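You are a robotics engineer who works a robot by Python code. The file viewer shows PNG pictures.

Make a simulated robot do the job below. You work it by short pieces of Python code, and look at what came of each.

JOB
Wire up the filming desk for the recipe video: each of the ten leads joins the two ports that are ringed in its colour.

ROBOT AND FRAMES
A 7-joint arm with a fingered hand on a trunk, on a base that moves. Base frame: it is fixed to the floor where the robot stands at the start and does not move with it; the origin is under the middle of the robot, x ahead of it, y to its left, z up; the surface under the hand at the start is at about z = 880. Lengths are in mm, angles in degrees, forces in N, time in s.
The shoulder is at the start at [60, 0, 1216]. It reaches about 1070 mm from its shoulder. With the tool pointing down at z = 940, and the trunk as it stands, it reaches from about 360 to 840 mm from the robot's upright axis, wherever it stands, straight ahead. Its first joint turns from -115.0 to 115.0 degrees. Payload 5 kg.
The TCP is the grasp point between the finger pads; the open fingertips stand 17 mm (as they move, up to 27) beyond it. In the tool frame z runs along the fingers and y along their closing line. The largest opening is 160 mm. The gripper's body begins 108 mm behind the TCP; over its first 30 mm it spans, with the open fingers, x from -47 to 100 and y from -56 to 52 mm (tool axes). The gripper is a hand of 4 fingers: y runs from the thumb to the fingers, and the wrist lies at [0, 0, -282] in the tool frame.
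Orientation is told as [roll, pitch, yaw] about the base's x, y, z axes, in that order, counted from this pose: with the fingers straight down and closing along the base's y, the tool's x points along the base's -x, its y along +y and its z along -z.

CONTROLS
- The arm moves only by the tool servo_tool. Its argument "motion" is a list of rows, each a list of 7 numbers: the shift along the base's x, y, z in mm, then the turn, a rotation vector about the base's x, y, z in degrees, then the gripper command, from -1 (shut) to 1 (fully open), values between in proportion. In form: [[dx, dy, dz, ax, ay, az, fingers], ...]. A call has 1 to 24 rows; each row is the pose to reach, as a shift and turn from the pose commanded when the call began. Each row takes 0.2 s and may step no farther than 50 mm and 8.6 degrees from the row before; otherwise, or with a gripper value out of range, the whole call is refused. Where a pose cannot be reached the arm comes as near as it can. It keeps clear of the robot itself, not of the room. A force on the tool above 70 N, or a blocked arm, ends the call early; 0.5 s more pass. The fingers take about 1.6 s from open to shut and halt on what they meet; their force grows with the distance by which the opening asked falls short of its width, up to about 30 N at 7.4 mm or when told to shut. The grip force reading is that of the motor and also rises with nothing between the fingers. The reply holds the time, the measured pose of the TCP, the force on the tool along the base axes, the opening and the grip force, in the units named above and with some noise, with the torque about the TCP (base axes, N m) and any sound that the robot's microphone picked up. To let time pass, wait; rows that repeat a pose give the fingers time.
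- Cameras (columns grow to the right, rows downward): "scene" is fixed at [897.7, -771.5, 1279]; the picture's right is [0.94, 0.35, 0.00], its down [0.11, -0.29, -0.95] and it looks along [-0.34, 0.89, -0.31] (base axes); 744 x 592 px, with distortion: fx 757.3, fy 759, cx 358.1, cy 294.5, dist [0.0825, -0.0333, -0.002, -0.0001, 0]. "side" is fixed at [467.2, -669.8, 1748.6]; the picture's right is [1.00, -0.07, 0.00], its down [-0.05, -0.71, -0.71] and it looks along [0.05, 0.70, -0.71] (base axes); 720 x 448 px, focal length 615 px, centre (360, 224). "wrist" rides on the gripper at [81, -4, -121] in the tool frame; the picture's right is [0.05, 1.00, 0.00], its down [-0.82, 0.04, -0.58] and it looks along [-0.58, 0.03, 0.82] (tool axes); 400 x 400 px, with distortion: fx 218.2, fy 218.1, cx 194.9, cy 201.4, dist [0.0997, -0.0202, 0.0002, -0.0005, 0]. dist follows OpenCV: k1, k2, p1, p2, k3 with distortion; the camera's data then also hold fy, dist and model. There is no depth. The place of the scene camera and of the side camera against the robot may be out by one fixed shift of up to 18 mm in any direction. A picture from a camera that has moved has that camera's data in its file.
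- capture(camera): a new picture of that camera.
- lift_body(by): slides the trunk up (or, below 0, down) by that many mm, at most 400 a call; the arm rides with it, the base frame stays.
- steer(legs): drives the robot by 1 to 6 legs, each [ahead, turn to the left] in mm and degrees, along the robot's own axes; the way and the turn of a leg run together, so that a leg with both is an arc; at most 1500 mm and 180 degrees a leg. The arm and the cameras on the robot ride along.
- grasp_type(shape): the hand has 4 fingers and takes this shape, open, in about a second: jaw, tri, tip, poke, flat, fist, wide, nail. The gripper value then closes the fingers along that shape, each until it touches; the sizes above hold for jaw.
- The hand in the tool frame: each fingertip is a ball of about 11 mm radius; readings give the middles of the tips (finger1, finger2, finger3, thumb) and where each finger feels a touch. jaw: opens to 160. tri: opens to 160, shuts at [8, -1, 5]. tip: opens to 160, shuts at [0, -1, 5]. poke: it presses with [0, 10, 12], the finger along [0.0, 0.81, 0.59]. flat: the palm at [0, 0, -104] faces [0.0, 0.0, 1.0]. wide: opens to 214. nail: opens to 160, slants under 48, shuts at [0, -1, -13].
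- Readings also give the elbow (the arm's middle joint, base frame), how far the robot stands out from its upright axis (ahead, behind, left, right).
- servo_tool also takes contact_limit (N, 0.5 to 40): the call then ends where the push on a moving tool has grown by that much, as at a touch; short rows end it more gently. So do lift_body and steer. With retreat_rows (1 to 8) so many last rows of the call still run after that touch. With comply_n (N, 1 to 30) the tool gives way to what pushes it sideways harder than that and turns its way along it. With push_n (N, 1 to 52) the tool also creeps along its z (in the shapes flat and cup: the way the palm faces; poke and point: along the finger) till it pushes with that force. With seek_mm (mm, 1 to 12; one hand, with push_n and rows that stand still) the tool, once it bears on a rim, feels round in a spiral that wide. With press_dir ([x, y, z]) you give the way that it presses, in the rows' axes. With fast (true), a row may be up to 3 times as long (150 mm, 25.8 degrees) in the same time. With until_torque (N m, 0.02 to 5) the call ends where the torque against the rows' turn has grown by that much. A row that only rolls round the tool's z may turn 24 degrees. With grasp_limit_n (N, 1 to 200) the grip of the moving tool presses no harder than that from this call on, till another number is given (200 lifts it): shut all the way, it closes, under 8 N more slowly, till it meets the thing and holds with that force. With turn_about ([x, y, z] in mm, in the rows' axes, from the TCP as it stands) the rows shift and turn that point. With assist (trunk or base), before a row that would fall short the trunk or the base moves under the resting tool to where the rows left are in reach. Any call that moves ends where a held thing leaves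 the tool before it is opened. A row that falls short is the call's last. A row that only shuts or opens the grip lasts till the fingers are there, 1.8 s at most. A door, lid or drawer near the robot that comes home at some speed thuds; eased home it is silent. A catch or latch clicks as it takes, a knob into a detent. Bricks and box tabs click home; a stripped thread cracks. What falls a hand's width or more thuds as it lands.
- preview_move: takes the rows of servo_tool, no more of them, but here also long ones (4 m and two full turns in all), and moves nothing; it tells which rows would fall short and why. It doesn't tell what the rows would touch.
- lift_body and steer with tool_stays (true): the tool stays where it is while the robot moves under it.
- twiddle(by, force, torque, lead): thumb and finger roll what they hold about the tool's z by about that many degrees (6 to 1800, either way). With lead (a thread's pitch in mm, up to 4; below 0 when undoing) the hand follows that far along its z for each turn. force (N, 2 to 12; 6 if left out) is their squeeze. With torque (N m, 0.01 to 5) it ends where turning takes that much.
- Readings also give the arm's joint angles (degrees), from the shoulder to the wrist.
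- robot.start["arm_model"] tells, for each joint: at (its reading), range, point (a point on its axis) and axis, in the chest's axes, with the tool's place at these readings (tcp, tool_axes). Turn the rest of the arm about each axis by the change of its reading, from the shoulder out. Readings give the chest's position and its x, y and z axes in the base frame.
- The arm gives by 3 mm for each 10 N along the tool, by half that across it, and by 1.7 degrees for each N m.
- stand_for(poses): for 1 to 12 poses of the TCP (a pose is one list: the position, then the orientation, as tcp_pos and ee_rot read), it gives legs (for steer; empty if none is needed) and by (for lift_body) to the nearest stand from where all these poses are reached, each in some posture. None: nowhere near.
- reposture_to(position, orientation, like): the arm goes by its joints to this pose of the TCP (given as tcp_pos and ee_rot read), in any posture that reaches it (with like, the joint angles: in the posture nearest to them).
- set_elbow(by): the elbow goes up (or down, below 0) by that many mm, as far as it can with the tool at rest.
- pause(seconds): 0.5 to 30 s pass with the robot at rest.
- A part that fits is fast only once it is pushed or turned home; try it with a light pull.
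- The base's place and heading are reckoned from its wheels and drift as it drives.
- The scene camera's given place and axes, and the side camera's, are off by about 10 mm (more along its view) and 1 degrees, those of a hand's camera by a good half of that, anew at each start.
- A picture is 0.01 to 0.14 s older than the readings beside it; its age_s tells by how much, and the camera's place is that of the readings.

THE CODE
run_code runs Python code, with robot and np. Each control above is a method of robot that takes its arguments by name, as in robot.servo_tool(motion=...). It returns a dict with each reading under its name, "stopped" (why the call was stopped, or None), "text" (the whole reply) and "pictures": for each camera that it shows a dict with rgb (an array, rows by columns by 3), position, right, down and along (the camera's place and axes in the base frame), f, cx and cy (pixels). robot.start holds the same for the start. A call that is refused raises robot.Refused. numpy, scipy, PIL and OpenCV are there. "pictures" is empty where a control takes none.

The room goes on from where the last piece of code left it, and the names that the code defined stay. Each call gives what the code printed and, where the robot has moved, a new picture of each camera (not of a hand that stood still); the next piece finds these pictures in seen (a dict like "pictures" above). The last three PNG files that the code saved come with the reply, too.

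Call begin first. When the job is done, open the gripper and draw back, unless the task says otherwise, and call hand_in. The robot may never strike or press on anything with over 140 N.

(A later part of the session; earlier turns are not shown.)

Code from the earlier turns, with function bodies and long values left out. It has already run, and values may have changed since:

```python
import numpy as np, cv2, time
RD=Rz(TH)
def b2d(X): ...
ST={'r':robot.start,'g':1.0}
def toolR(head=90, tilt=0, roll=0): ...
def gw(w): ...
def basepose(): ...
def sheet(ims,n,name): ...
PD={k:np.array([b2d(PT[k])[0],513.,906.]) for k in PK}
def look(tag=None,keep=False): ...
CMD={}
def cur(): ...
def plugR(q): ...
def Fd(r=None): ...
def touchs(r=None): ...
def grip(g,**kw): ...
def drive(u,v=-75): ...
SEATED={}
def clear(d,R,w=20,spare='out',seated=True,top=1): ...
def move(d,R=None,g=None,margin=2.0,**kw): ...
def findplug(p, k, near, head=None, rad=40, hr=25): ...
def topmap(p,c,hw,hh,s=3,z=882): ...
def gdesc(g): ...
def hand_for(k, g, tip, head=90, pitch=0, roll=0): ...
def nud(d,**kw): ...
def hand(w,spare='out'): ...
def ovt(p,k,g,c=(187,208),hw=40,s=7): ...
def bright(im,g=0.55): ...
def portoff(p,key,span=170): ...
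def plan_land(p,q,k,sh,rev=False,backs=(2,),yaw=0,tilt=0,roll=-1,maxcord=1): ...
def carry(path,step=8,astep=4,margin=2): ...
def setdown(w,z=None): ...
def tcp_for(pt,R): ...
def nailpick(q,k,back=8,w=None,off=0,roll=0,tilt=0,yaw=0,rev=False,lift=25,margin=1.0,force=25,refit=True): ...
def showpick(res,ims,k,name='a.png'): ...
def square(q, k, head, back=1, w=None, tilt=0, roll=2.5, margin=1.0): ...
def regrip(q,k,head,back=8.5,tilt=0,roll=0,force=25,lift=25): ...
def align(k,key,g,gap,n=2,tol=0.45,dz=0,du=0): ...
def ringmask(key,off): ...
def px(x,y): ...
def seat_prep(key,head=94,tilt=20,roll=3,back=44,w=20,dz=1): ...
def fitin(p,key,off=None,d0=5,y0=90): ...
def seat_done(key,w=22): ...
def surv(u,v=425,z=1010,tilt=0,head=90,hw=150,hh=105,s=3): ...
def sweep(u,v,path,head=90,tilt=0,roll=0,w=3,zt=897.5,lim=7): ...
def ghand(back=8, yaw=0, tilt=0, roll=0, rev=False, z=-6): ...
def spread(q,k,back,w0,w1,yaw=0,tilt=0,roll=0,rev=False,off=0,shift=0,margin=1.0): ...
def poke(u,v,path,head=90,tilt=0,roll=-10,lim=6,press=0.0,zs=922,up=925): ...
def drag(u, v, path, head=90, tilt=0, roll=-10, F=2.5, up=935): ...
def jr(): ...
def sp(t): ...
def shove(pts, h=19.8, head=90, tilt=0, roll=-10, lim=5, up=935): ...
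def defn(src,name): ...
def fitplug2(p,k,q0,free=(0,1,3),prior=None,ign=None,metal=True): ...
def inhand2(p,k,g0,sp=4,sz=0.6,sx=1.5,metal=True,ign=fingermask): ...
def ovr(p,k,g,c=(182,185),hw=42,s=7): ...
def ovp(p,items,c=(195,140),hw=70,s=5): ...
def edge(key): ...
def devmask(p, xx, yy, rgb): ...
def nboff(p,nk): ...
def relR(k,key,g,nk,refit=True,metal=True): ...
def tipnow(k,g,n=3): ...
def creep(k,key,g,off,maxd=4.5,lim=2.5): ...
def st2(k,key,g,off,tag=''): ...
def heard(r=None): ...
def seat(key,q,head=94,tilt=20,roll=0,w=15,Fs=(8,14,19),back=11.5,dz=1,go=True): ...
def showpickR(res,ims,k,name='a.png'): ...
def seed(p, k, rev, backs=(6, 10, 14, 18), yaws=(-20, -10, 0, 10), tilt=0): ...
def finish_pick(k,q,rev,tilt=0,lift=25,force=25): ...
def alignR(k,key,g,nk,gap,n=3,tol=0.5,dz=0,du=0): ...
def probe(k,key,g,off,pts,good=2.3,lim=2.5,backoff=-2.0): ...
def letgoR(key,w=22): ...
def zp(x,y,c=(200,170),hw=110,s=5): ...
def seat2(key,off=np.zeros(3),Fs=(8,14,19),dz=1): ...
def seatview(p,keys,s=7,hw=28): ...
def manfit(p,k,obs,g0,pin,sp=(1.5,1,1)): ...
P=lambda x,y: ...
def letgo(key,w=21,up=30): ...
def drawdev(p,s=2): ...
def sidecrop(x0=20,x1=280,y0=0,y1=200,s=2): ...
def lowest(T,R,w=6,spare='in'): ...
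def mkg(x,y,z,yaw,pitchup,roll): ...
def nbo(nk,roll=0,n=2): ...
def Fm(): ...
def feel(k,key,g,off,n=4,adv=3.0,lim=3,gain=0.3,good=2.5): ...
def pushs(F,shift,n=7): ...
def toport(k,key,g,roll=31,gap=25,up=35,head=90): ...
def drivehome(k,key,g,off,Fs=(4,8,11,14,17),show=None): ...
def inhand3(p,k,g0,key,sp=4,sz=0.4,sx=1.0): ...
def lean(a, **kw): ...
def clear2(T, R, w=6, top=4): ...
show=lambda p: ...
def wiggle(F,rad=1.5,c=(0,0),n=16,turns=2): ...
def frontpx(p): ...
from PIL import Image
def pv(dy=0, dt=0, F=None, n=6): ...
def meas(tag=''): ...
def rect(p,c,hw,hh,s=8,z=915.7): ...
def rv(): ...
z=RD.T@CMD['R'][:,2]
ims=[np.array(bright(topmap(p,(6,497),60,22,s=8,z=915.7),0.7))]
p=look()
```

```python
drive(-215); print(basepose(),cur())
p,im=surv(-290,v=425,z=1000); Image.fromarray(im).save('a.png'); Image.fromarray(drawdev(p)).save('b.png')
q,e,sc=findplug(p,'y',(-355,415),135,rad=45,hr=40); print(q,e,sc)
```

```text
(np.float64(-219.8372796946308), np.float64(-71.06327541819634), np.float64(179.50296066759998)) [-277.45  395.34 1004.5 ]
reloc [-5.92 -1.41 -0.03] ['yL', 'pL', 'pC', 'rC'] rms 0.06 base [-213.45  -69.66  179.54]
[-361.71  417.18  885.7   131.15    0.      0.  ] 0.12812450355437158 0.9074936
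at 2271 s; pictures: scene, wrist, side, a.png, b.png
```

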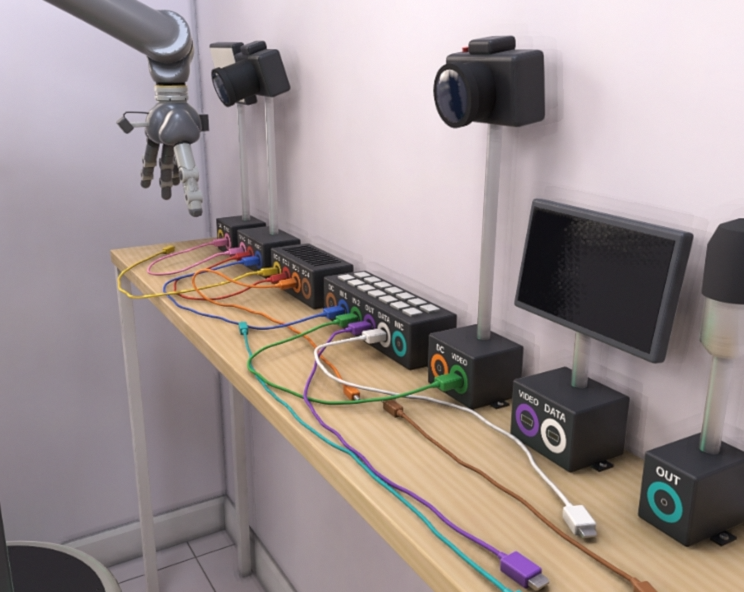

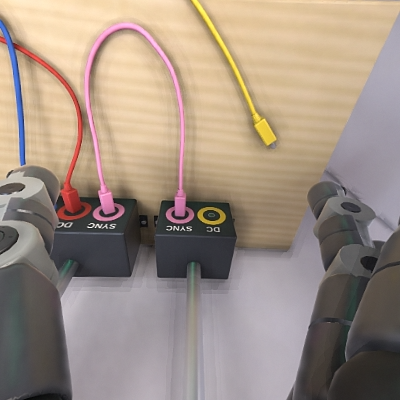

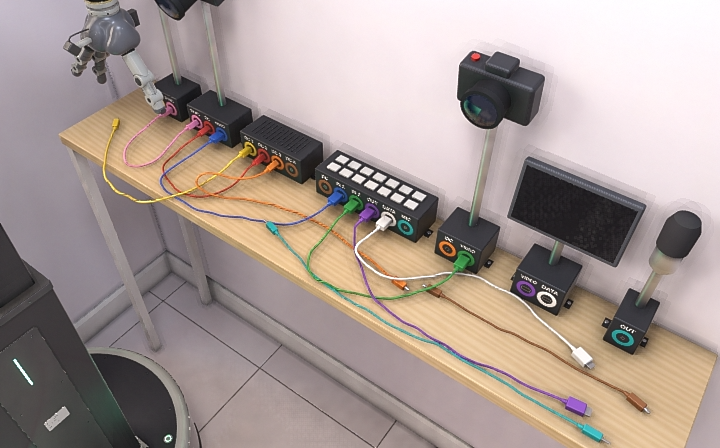

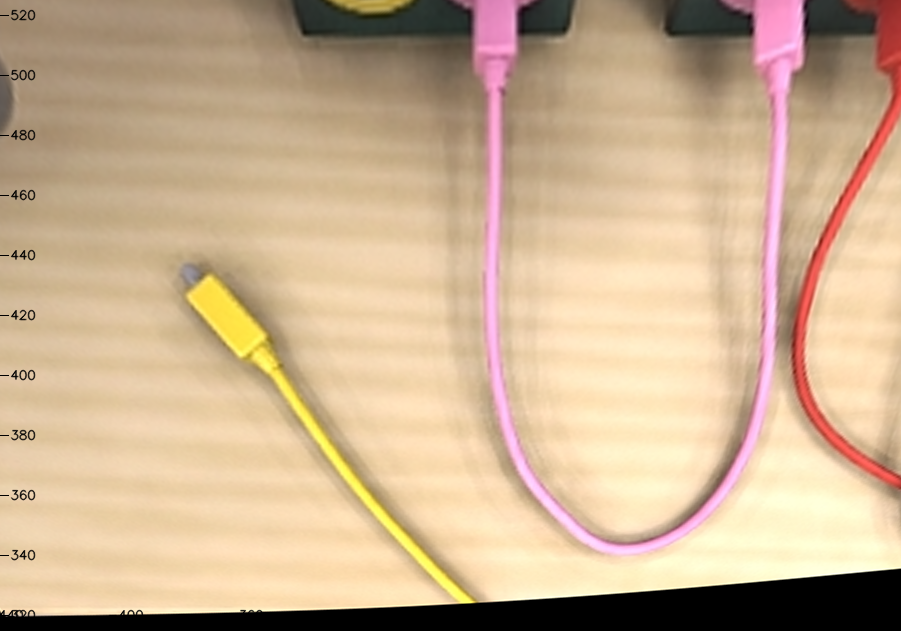

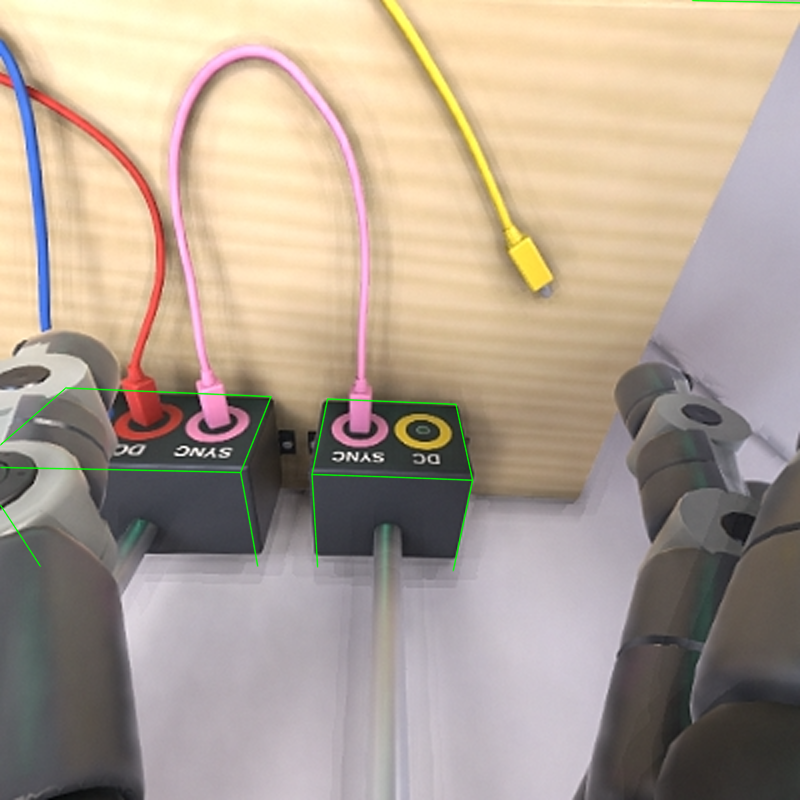

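```python
qy=q.copy(); print(ST['r']['shape'])
for yaw in (0,-10,-20,-30,-40):
    R=toolR(qy[3]+yaw+180,-13,2.5); gp=qy[:3]+plugR(qy)@[-8,0,0]; T=tcp_for(gp,R)
    print(yaw,clear(T,R,24,'out',top=2),clear2(T+[0,0,15],R,6,top=3))
    N_,C_,R_=hand(24,'out'); Cw=T+C_@(RD.T@R).T; print('   ',[Cw[N_.index(n)].round(0) for n in('f1','f3')])
# insertion pose
gR=ghand(8,0,-13,2.5,True)
for roll in (-28,-32,-35):
    T,R=hand_for('y',gR,PD['yL']+[0,9,0],90,0,roll); print(roll,T.round(1),clear2(T,R,6,top=5),(RD.T@R)[:,1].round(2))
for roll in (28,32,35):
    T,R=hand_for('y',gR,PD['yL']+[0,9,0],90,0,roll); print(roll,T.round(1),clear2(T,R,6,top=5),(RD.T@R)[:,1].round(2))
```

```text
nail
0 [(-10.0, 'f1', 'light'), (-10.0, 'f1', 'plugpL')] [(-3.6, 'f3', 'desk'), (4.6, 'f1', 'light'), (7.7, 'f1', 'plugpL')]
    [array([-282.,  513.,  904.]), array([-243.,  469.,  891.])]
-10 [(-10.7, 'f1', 'plugpL'), (4.5, 'f1', 'light')] [(-6.1, 'f1', 'plugpL'), (-3.6, 'f3', 'desk'), (-0.5, 'f1', 'srpL')]
    [array([-265.,  499.,  904.]), array([-235.,  449.,  891.])]
-20 [(4.8, 'f1', 'plugpL'), (21.6, 'f1', 'light')] [(-4.0, 'f1', 'srpL'), (-3.6, 'f3', 'desk'), (-0.6, 'f1', 'plugpL')]
    [array([-252.,  481.,  904.]), array([-230.,  427.,  891.])]
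-30 [(24.4, 'f1', 'plugpL'), (38.1, 'f1', 'plugpC')] [(-3.6, 'f3', 'desk'), (7.4, 'f1', 'srpL'), (13.7, 'f1', 'plugpL')]
    [array([-241.,  462.,  904.]), array([-229.,  405.,  891.])]
-40 [(43.4, 'f1', 'plugpL'), (46.1, 'f1', 'plugpC')] [(-3.6, 'f3', 'desk'), (24.3, 'f1', 'srpL'), (30.3, 'f1', 'plugpL')]
    [array([-234.,  441.,  904.]), array([-232.,  383.,  891.])]
-28 [-310.9  492.5  905.2] [(4.6, 'f1', 'cam1'), (8.6, 'thumb', 'desk'), (8.8, 'finger', 'plugpL'), (11.4, 'thumb', 'light'), (15.1, 'finger', 'srpL')] [ 0.86 -0.    0.51]
-32 [-310.5  492.5  905.4] [(5.8, 'thumb', 'desk'), (10.1, 'f1', 'cam1'), (10.5, 'finger', 'plugpL'), (11.4, 'f1', 'light'), (16.9, 'finger', 'srpL')] [ 0.82 -0.    0.57]
-35 [-310.3  492.5  905.6] [(3.7, 'thumb', 'desk'), (11.4, 'thumb', 'light'), (11.7, 'finger', 'plugpL'), (14.8, 'f1', 'cam1'), (18.1, 'finger', 'srpL')] [ 0.79 -0.    0.61]
28 [-316.3  492.5  904.2] [(-11.8, 'f1', 'cam1'), (-11.0, 'finger', 'plugpL'), (-10.7, 'f3', 'desk'), (-8.3, 'finger', 'srpL'), (-6.7, 'wrist', 'lens1')] [ 0.9  -0.   -0.43]
32 [-316.7  492.5  904.3] [(-11.8, 'f1', 'cam1'), (-11.3, 'f3', 'desk'), (-10.9, 'finger', 'plugpL'), (-6.1, 'finger', 'srpL'), (-2.6, 'wrist', 'lens1')] [ 0.87 -0.   -0.49]
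35 [-317.   492.5  904.4] [(-11.8, 'f1', 'cam1'), (-11.3, 'f3', 'desk'), (-10.7, 'finger', 'plugpL'), (-4.3, 'finger', 'srpL'), (2.5, 'wrist', 'lens1')] [ 0.84 -0.   -0.54]
at 2271 s; pictures: none, as the robot has not moved
```

```python
k='y'; key='yL'
move([-340,400,990],toolR(0,0,0),g=gw(34)); move([-350,405,960],toolR(-77,-13,2.5))
res,ims=nailpick(qy,'y',back=7,w=34,off=0,roll=2.5,tilt=-13,yaw=-28,rev=True,force=18,lift=25)
showpickR(res,ims,'y')
```

```text
refit [0.6  0.34] 0.3 0.17
down [-355.38  413.12  879.4 ] F [-0.84  0.21  5.3 ] tips [26.32 12.48 12.81 11.98] [None, None, None, -25.9]
shut 6.1 18.3 [None, [-1.7, 3.5, -10.9], [-32.0, 117.9, -1.2], [1.9, -10.1, -10.0]]
on desk: centre(tool) [ 5.36 -3.86 -4.73] yaw -174.2 pitchup -12.5 roll 4.4 0.17
lifted : centre(tool) [ 5.71 -4.23 -4.26] yaw -173.3 pitchup -13.9 roll 3.8 0.15 w 4.4 [None, [-1.7, 2.8, -10.3], None, [1.2, -9.5, -11.4]]
at 2288 s; pictures: scene, wrist, side, a.png
```

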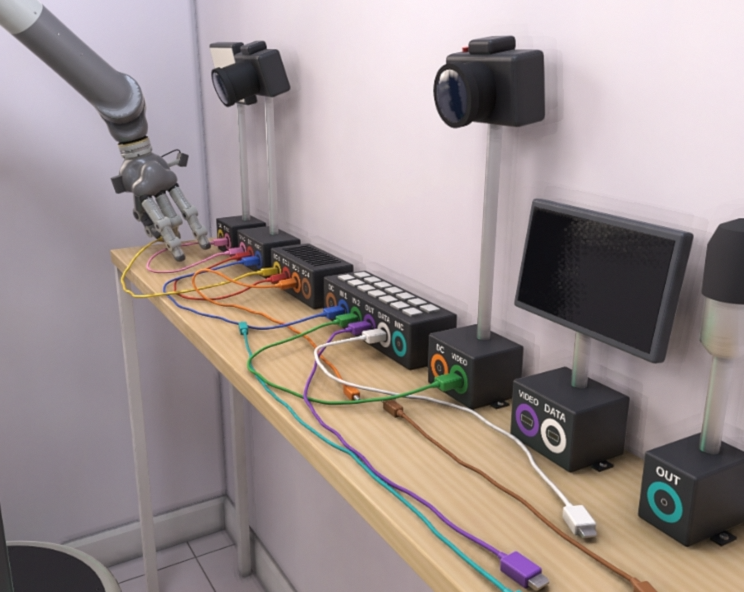

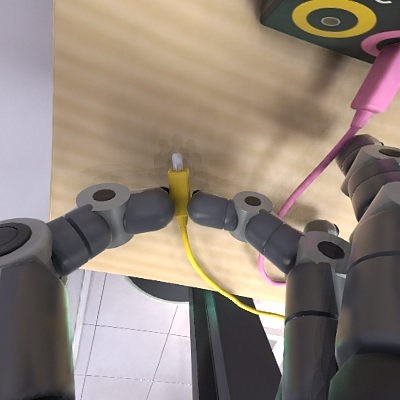

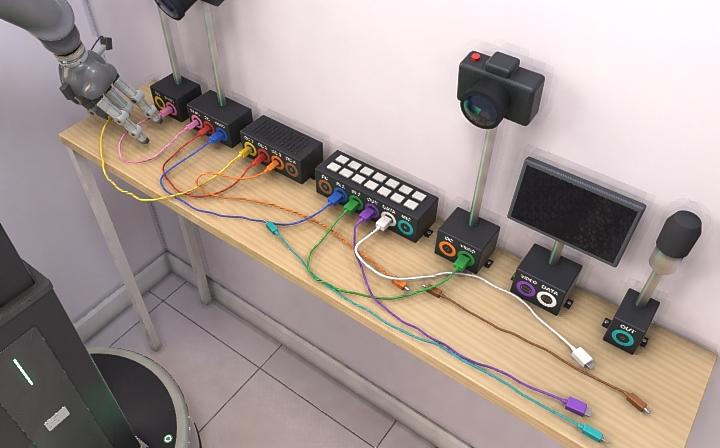

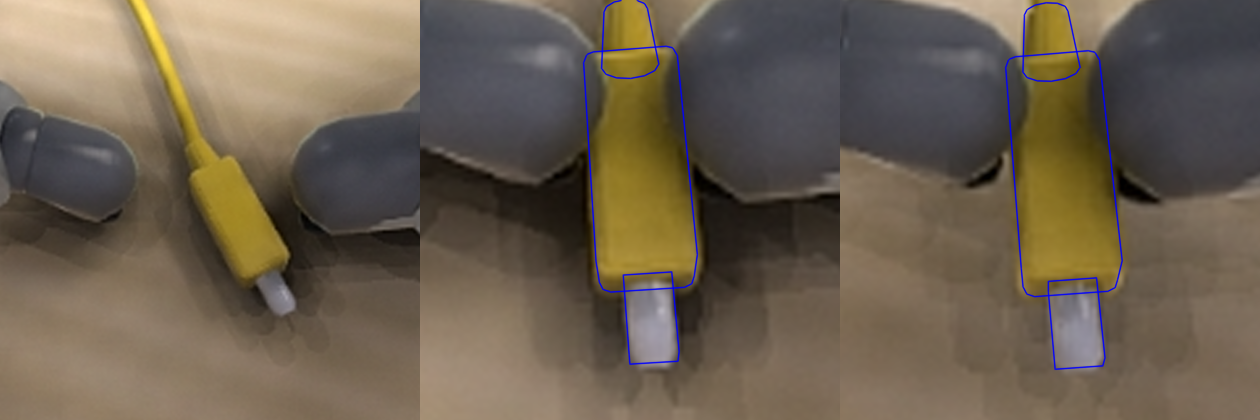

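```python
nud([0,0,25]); grip(-1,grasp_limit_n=25); grip(-1)
p=look(); g,qq,e=inhand2(p,k,res[1],sp=1.5,sz=0.3); print(gdesc(g),e,ST['r']['finger_force'])
T,R=hand_for(k,g,PD[key]+[0,-45,22],90,0,-30); print(clear2(T,R,6)); move(T,R,step=10,astep=4)
p=look(); g,qq,e=inhand2(p,k,g,sp=1.5,sz=0.3); print(gdesc(g),e,ST['r']['finger_force'],Fd())
T,R=hand_for(k,g,PD[key]+[0,-16,1],90,0,-30); print(clear2(T,R,6)); 
Tf,Rf=hand_for(k,g,PD[key]+[0,9,1],90,0,-30); print(clear2(Tf,Rf,6))
move(T,R,step=5,contact_limit=4); print(Fd(),touchs())
p=look(); print('portoff',portoff(p,key)); o,_=nbo('pL',0)
sheet([np.array(ovt(p,k,g,c=(187,170),hw=70,s=4)),cv2.resize(drawdev(p),(560,560))],2,'a.png')
```

```text
centre(tool) [ 5.77 -4.11 -3.98] yaw -173.1 pitchup -14.3 roll 4.3 0.1347007512757996 11.0
[(30.8, 'thumb', 'desk'), (48.6, 'finger', 'srpL'), (50.7, 'finger', 'plugpL'), (54.4, 'f1', 'cam1')]
centre(tool) [ 5.41 -4.14 -3.49] yaw -174.4 pitchup -14.7 roll 2.8 0.20287017478027078 11.1 [-0.9   0.28  0.5 ]
[(11.2, 'thumb', 'desk'), (17.3, 'f1', 'cam1'), (19.0, 'finger', 'plugpL'), (19.3, 'finger', 'srpL')]
[(6.0, 'f1', 'cam1'), (7.7, 'thumb', 'light'), (10.0, 'finger', 'plugpL'), (11.2, 'thumb', 'desk')]
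[-0.11  0.43  0.6 ] [None, [-0.9, 3.0, -11.4], None, [1.3, -9.5, -10.6]]
portoff None
neighbour offset [[-1.0, 0.3, 0.0], [-1.0, 0.2, 0.0]] 0.13
at 2294 s; pictures: scene, wrist, side, a.png
```

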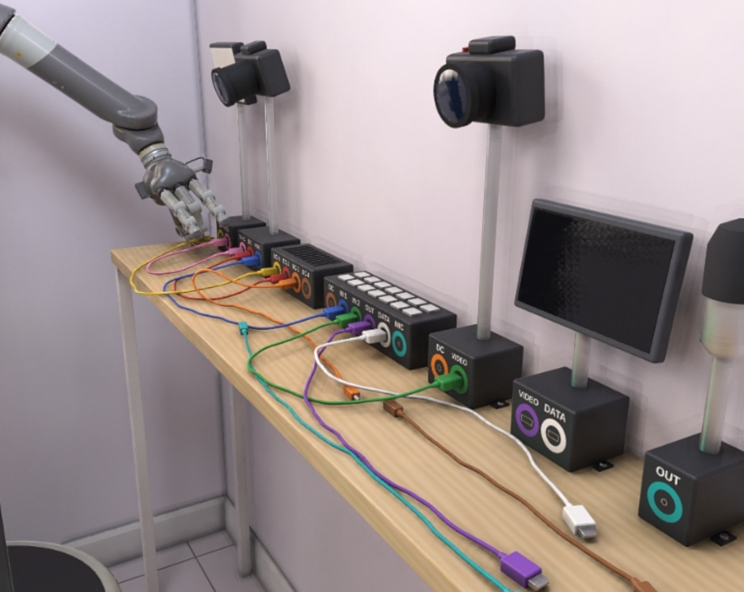

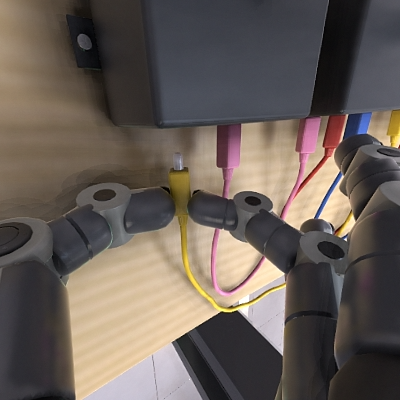

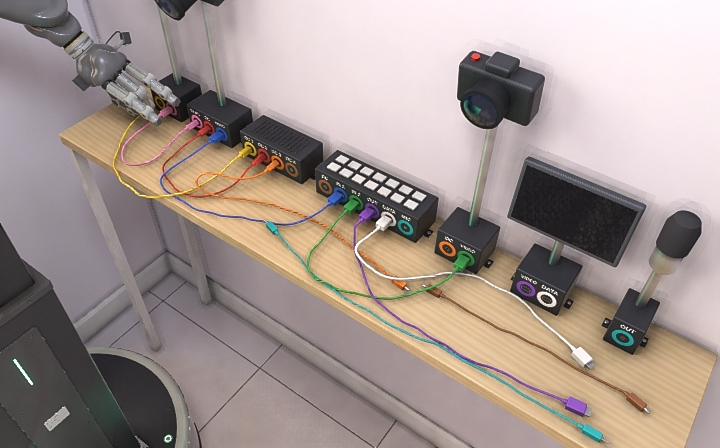

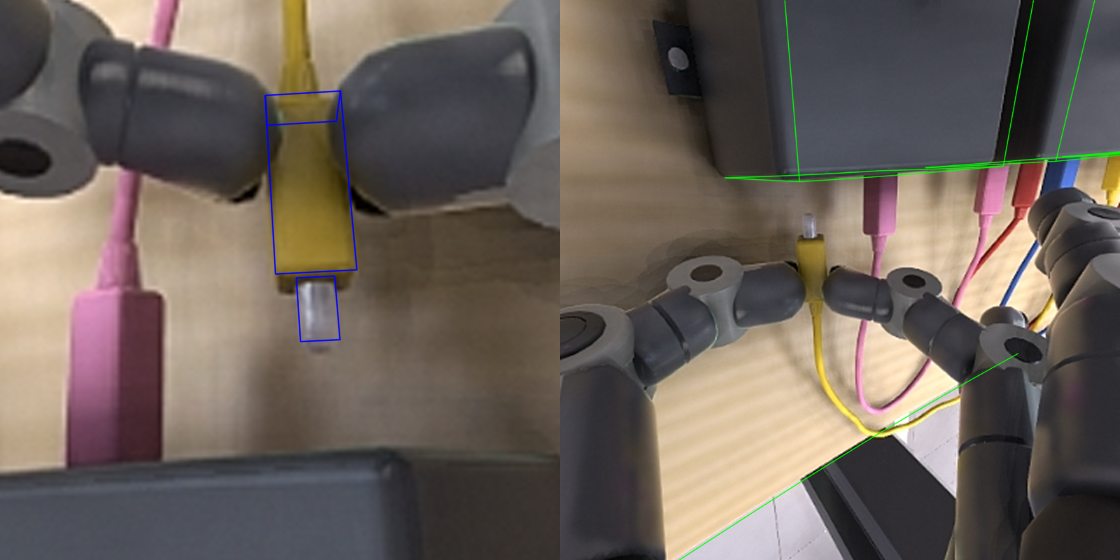

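```python
grip(-1,grasp_limit_n=22); grip(-1); print(ST['r']['finger_force'],ST['r']['grip_width'])
p=look(); g,qq,e=inhand2(p,k,mkg(5.5,-4.1,-4.2,-174,-13.5,3.5),sp=0.5,sz=0.1); print(gdesc(g),e)
off=np.array([-0.7,0.2,0])
T,R=hand_for(k,g,PD[key]+off+[0,-6,0.5],90,0,-31); move(T,R,step=3,contact_limit=3,margin=None); print(Fd())
zt=(RD.T@R)[:,2]; a=-np.array([zt[0],zt[2]]); a/=np.linalg.norm(a); print(a)
pts=[a*s for s in (0.8,2.3,-0.7,3.8)]
t=probe(k,key,g,off,pts,good=1.6,lim=2.5); print(t)
p=look(); Image.fromarray(np.array(ovt(p,k,g,c=(187,170),hw=60,s=5))).save('a.png')
```

```text
10.2 4.0
centre(tool) [ 5.99 -4.19 -4.13] yaw -174.5 pitchup -13.6 roll 2.8 0.2508473476906849
[-0.8  -0.29 -0.1 ]
[-0.56  0.83]
  creep -> [-0.1   1.69 -0.1 ] stopped F [ 0.84 -0.21  0.4 ] M [ 0.02  0.01 -0.03] [1, 3] 13.7
[-0.1   1.69 -0.1 ]
at 2300 s; pictures: scene, wrist, side, a.png
```

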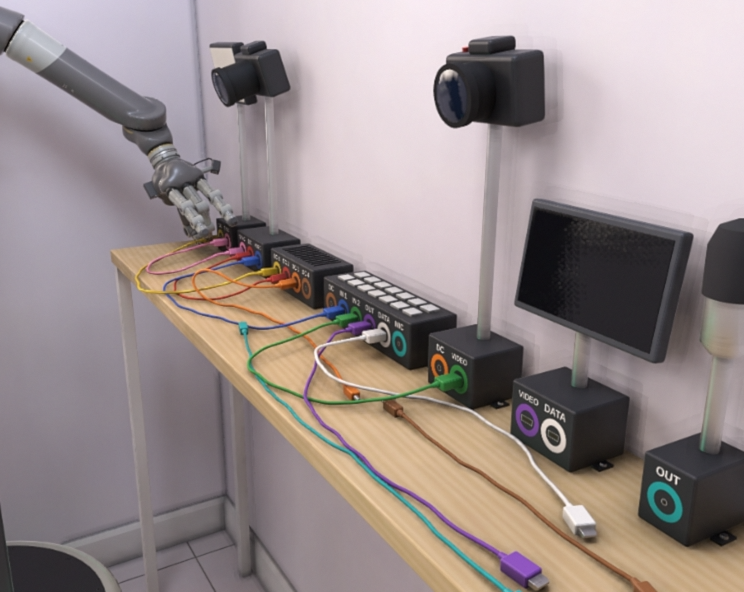

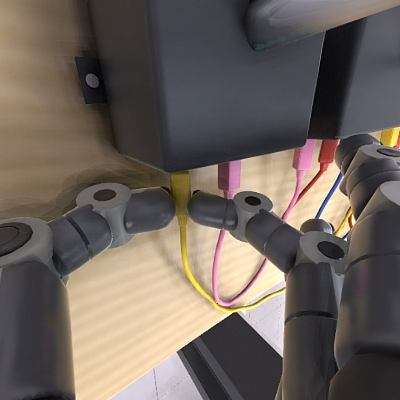

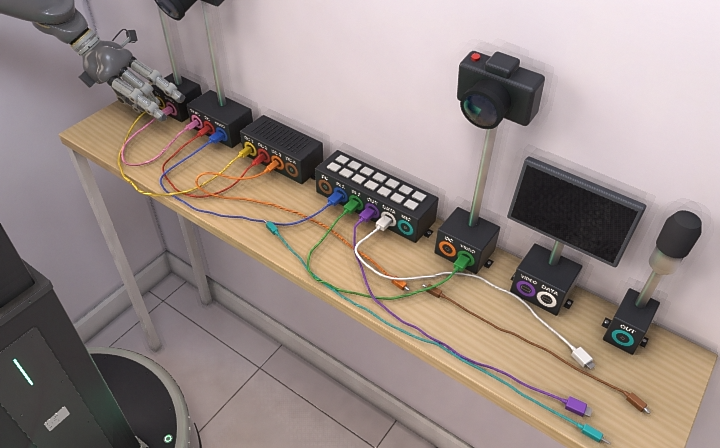

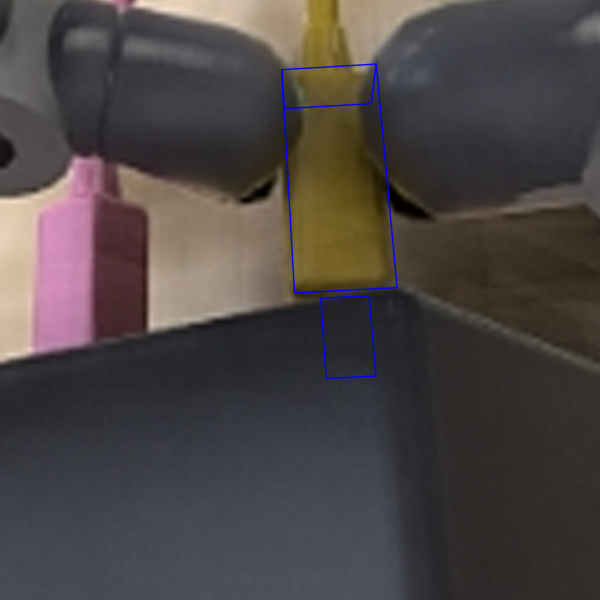

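```python
hh,ims=drivehome(k,key,g,off,Fs=(4,8,11,14)); sheet(ims,4,'a.png'); print(hh)
```

```text
4 tip [-1.71  2.77 -0.36] F [ 0.12 -3.06  0.  ] M [-0.03 -0.03  0.  ] [1, 3] w 3.4 22.1 []
  8 tip [-0.92  4.09 -0.91] F [-0.41 -8.12  0.3 ] M [0.04 0.   0.09] [1, 3] w 3.4 22.7 []
  11 tip [-2.72  5.03 -0.13] F [ -1.33 -10.89   0.9 ] M [ 0.09 -0.04  0.11] [1, 3] w 3.4 21.9 []
  14 tip [-2.78 10.67 -0.21] F [ -0.52 -13.36   1.  ] M [0.09 0.01 0.16] [1, 3] w 3.5 21.8 ['heard: snap']
True
at 2307 s; pictures: scene, wrist, side, a.png
```

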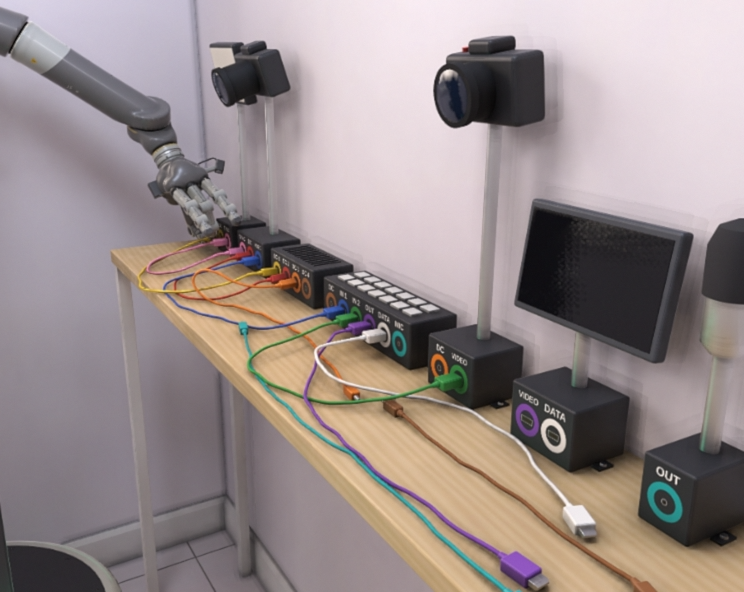

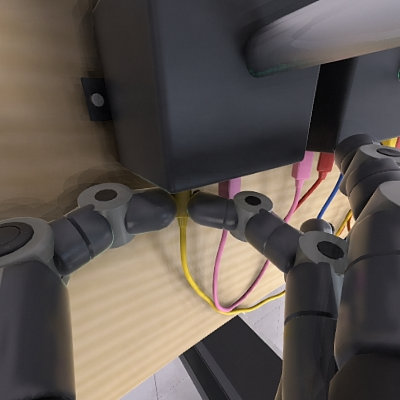

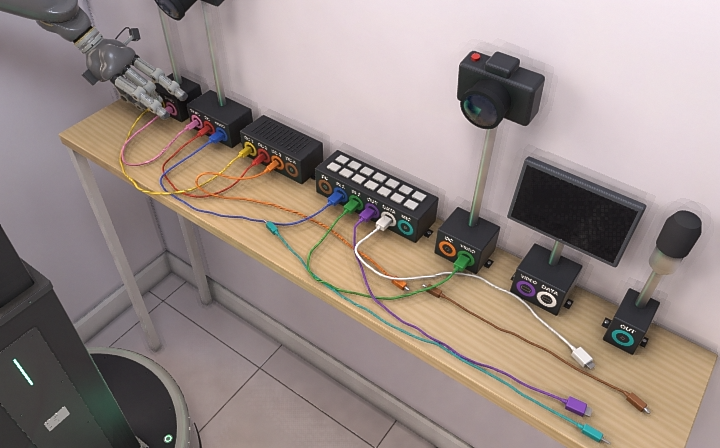

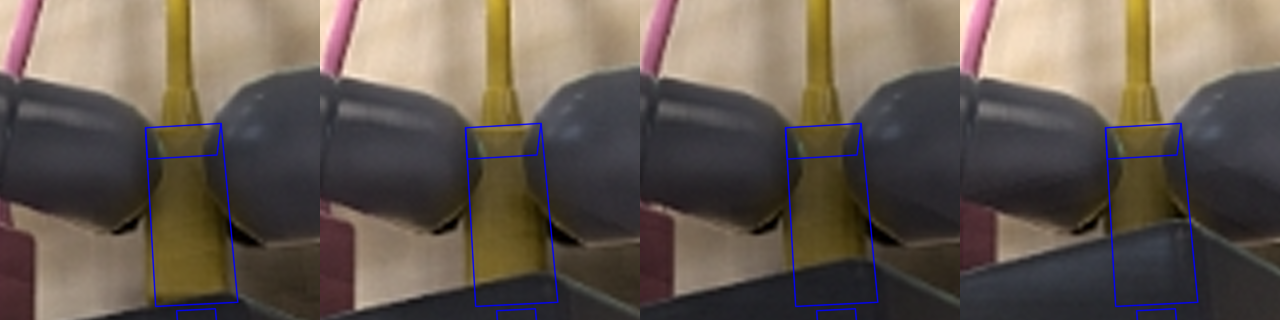

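```python
letgo(key,w=20,up=30)
move([-310,425,975],toolR(-90,-5,0)); move([-295,428,945],toolR(-90,-5,0)); p=look(); print(b2d(p['position']))
Image.fromarray(np.array(bright(topmap(p,(-295,497),45,22,s=8,z=915.7),0.7))).save('a.png')
move([-290,395,1005],toolR(0,0,0)); move([-260,395,1005],toolR(90,0,0)); print(jr())
```

```text
eased [ 0.23 -1.65  1.6 ]
None [-0.62 -0.66 -0.3 ] []
[ 0.59 -0.68  0.1 ] []
[-299.43  496.72 1073.6 ]
([360.0, -60.0], [68.8, 10.0, -24.9, 109.7, -15.2, 72.0, -116.0])
at 2319 s; pictures: scene, wrist, side, a.png
```

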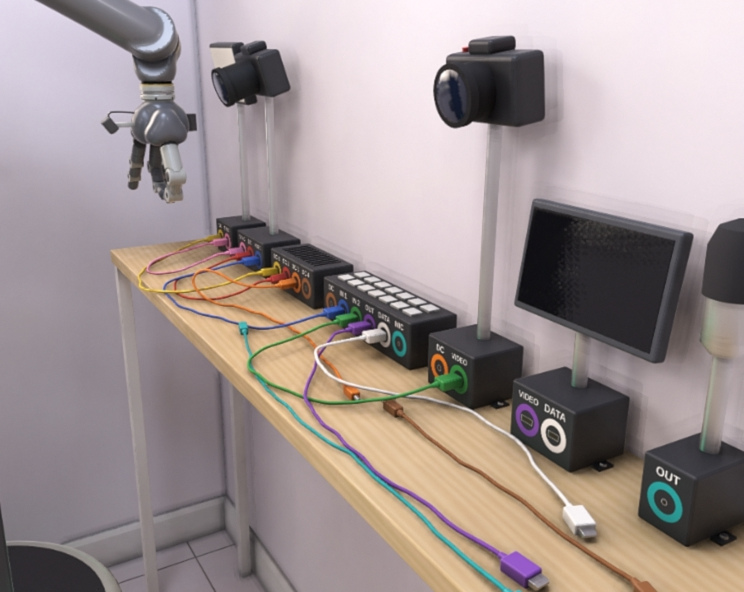

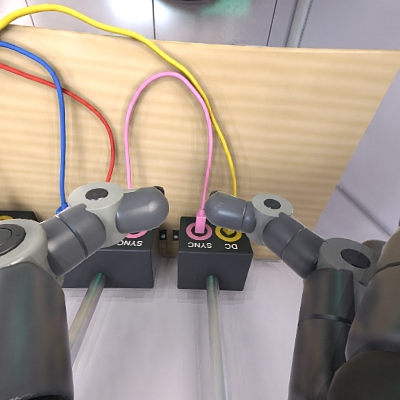

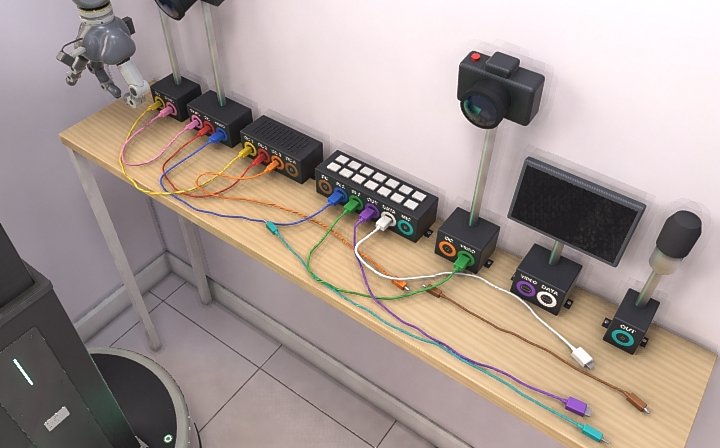

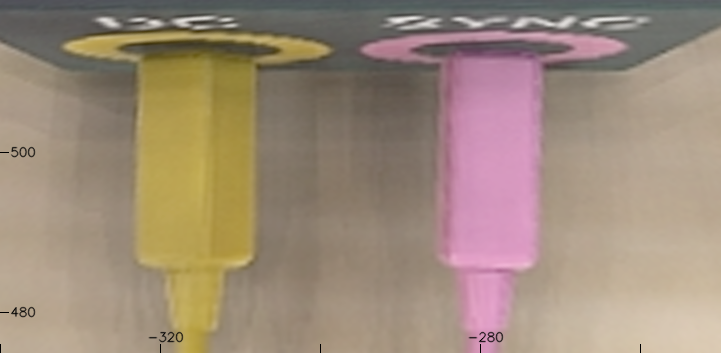

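```python
maps=[]
for ub,us in ((230,170),(560,470),(870,760)):
    drive(ub); p,im=surv(us,v=415,z=1010,hw=190,hh=110,s=3); maps.append((p,im))
for i,(p,im) in enumerate(maps): Image.fromarray(im).save('abc'[i]+'.png')
```

```text
reloc [-0.03 -0.39  0.15] ['oP', 'nP', 'nS', 'bS', 'vS'] rms 0.07 base [240.02 -72.1  179.88]
reloc [ 3.56 -0.8   0.25] ['wS', 'tS', 'oC', 'vM'] rms 0.16 base [561.65 -70.22 180.24]
reloc [ 5.73 -0.14 -0.02] ['vM', 'wM', 'tM'] rms 0.45 base [855.6  -71.   179.55]
at 2330 s; pictures: scene, wrist, side, a.png, b.png, c.png
```

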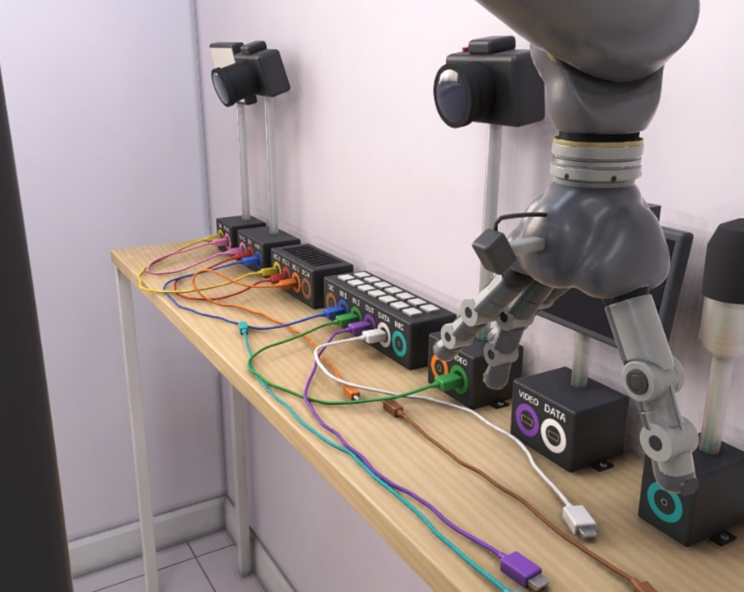

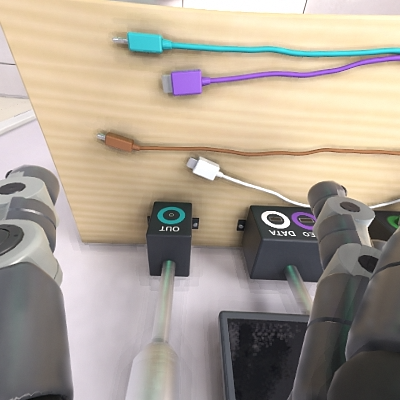

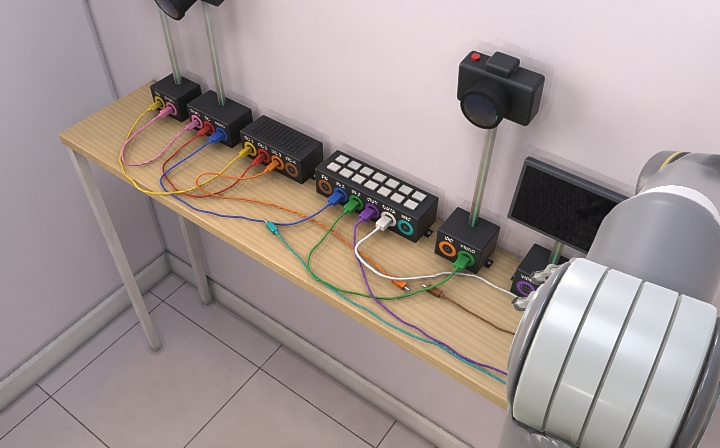

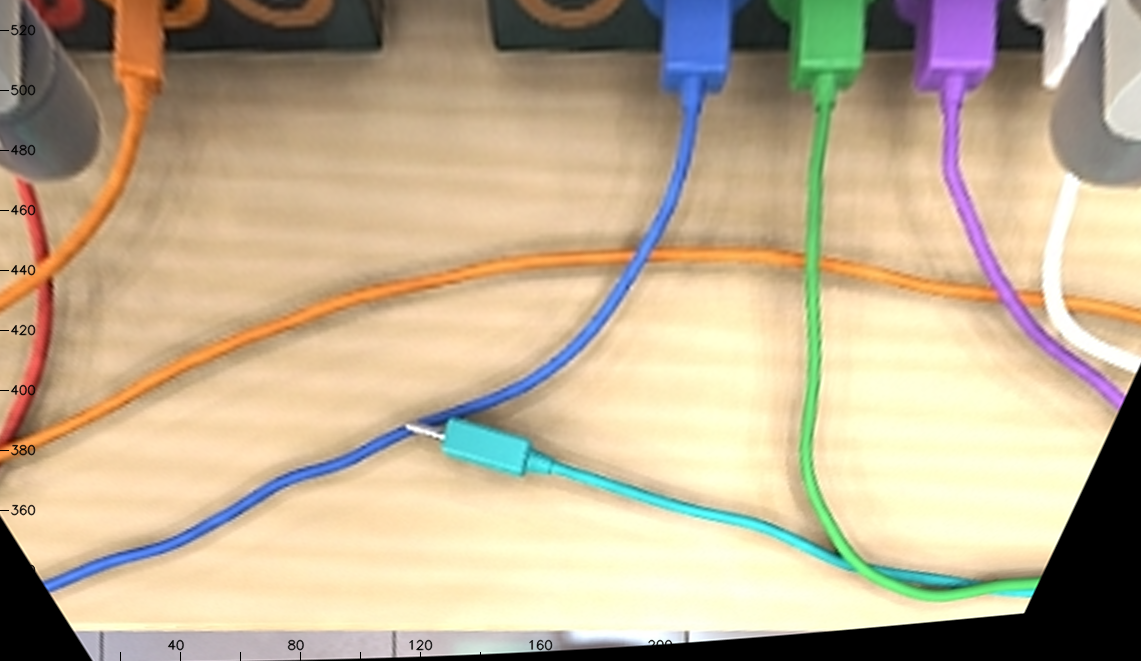

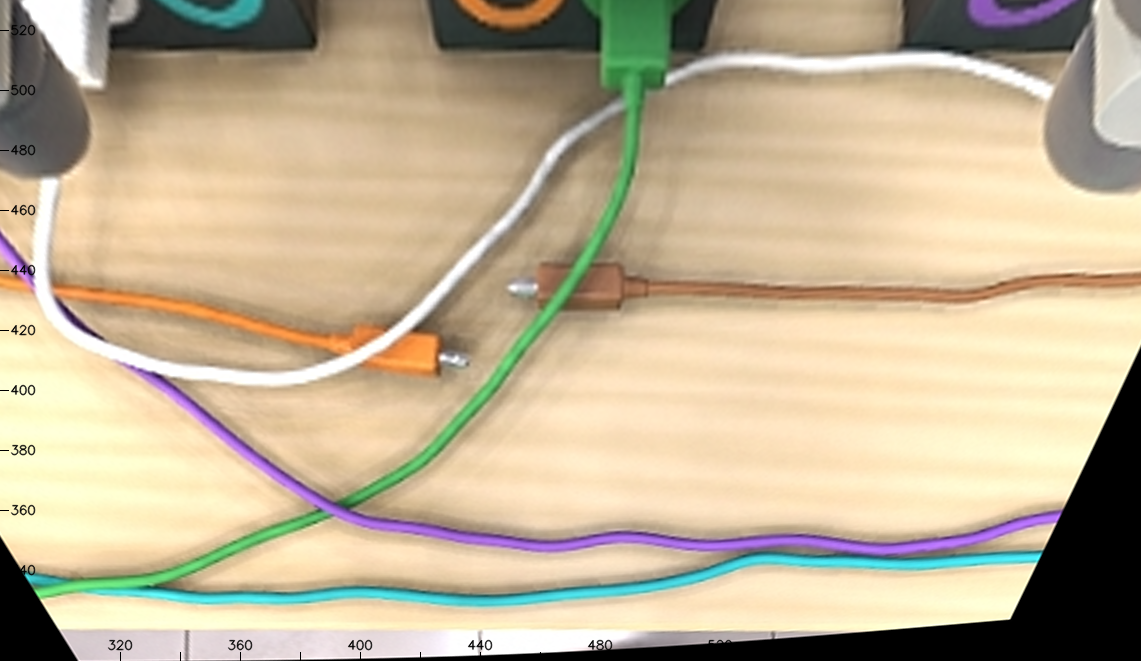

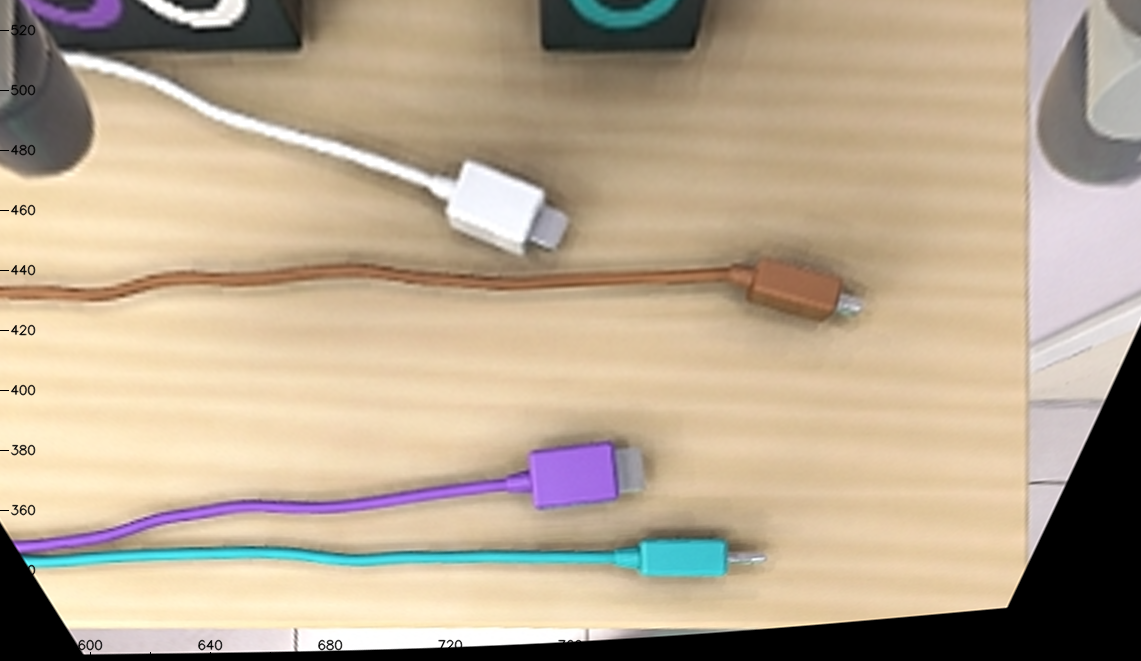

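```python
p=maps[2][0]
q,e,sc=findplug(p,'n',(835,434),-12,rad=20,hr=20); print(q,e,sc); qn=q.copy()
for yaw in (0,-10,-15):
    R=toolR(q[3]+yaw,12,2.5); T=tcp_for(q[:3]+plugR(q)@[-7,0,0],R); print(yaw,clear(T,R,24,'out',top=3),clear2(T+[0,0,15],R,6,top=3))
k='n'
move([800,415,980],toolR(30,5,0),g=gw(25)); move([825,425,950],toolR(-22,12,2.5)); print(jr())
res,ims=nailpick(qn,'n',back=7,w=25,off=0,roll=2.5,tilt=12,yaw=-10,rev=False,force=20,lift=25)
showpick(res,ims,'n')
```

```text
[832.46 432.1  885.7  -15.37   0.     0.  ] 0.21988861597404474 0.8557768
0 [(-7.4, 'f1', 'mic'), (16.0, 'f1', 'pole4'), (25.4, 'wrist', 'michead')] [(-7.3, 'f1', 'mic'), (-3.1, 'f1', 'desk'), (19.0, 'f1', 'pole4')]
-10 [(1.4, 'f1', 'mic'), (15.4, 'wrist', 'michead'), (27.3, 'f1', 'pole4')] [(-3.1, 'f1', 'desk'), (7.1, 'f1', 'mic'), (15.4, 'wrist', 'michead')]
-15 [(5.3, 'f1', 'mic'), (10.6, 'wrist', 'michead'), (30.8, 'f1', 'wall')] [(-3.1, 'f1', 'desk'), (10.6, 'wrist', 'michead'), (13.6, 'f1', 'mic')]
Traceback (most recent call last):
  File "code312", line 6, in <module>
    move([800,415,980],toolR(30,5,0),g=gw(25)); move([825,425,950],toolR(-22,12,2.5)); print(jr())
    ~~~~^^^^^^^^^^^^^^^^^^^^^^^^^^^^^^^^^^^^^^
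  File "code33", line 43, in move
    if c[0]<min(margin,st-0.3): raise Clash((round(t,2),c))
                                ^^^^^^^^^^^^^^^^^^^^^^^^^^^
Clash: (np.float64(0.85), (-5.3, 'f3', 'michead'))
at 2330 s; pictures: none, as the robot has not moved
```

```python
for yaw,tilt in ((-15,6),(-18,6),(-15,3)):
    R=toolR(q[3]+yaw,tilt,2.5); T=tcp_for(q[:3]+plugR(q)@[-7,0,0],R); print(yaw,tilt,clear(T,R,27,'out',top=3),clear2(T+[0,0,15],R,6,top=3))
grip(gw(27),grasp_limit_n=200)
move([830,385,950],toolR(90,0,0)); move([835,385,940],toolR(-32,6,2.5)); print(jr())
res,ims=nailpick(qn,'n',back=7,w=27,off=0,roll=2.5,tilt=6,yaw=-16,rev=False,force=20,lift=25)
showpick(res,ims,'n')
```

```text
-15 6 [(14.1, 'f1', 'mic'), (23.9, 'cam', 'michead'), (31.0, 'f1', 'wall')] [(-0.2, 'f1', 'desk'), (19.1, 'f1', 'mic'), (20.7, 'f1', 'michead')]
-18 6 [(16.9, 'f1', 'mic'), (19.0, 'cam', 'michead'), (33.1, 'f1', 'wall')] [(-0.2, 'f1', 'desk'), (18.5, 'cam', 'michead'), (23.3, 'f1', 'mic')]
-15 3 [(18.5, 'f1', 'mic'), (25.5, 'cam', 'michead'), (31.2, 'f1', 'wall')] [(1.3, 'f1', 'desk'), (21.7, 'f1', 'mic'), (23.2, 'f1', 'michead')]
Traceback (most recent call last):
  File "code313", line 4, in <module>
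    move([830,385,950],toolR(90,0,0)); move([835,385,940],toolR(-32,6,2.5)); print(jr())
                                       ~~~~^^^^^^^^^^^^^^^^^^^^^^^^^^^^^^^^
  File "code33", line 43, in move
    if c[0]<min(margin,st-0.3): raise Clash((round(t,2),c))
                                ^^^^^^^^^^^^^^^^^^^^^^^^^^^
Clash: (np.float64(0.52), (1.3, 'f3', 'mic'))
at 2334 s; pictures: scene, wrist, side
```

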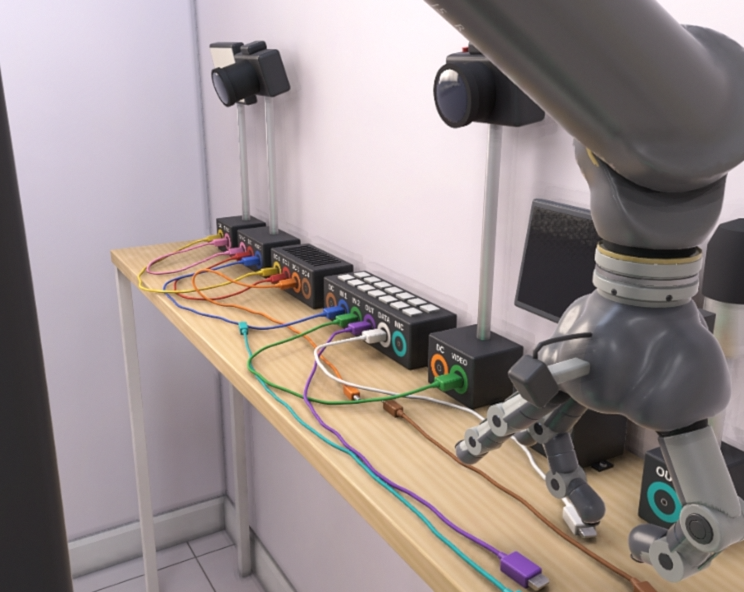

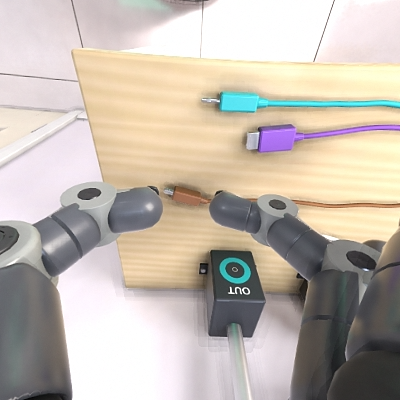

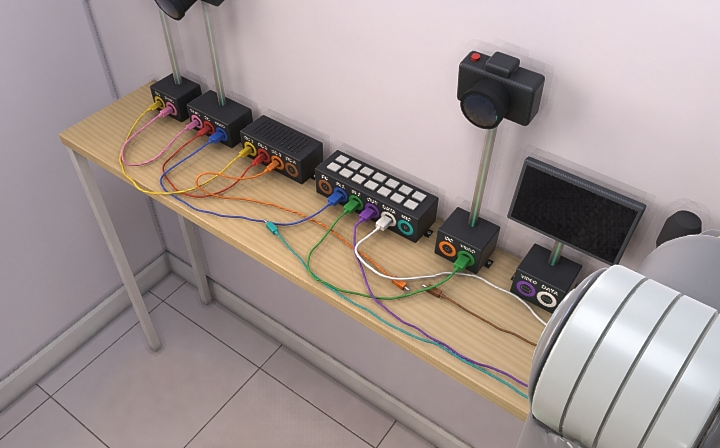

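```python
move([835,365,945],toolR(90,0,0)); move([835,365,940],toolR(-32,6,2.5)); print(jr())
res,ims=nailpick(qn,'n',back=7,w=27,off=0,roll=2.5,tilt=6,yaw=-16,rev=False,force=20,lift=25)
showpick(res,ims,'n')
```

```text
([280.0, -190.0], [50.4, 15.1, -45.0, 118.0, -11.0, 60.6, 7.8])
refit [-1.78 -0.92] -1.2 0.32
down [825.19 435.23 879.2 ] F [0.24 0.33 2.6 ] tips [15.86 11.56 22.63 12.7 ] [None, None, None, -22.3]
shut 8.8 20.2 [None, [-1.5, 2.3, -9.9], None, [1.5, -9.1, -10.9]]
on desk: centre(tool) [-7.65 13.36 -5.54] yaw 56.7 pitchup -5.4 roll 3.5 0.40
lifted : centre(tool) [-4.64 -9.53 -1.33] yaw -33.6 pitchup -14.5 roll 19.0 0.63 w 5.9 [None, [-2.0, 4.2, -9.7], None, [1.8, -8.9, -11.9]]
at 2351 s; pictures: scene, wrist, side, a.png
```

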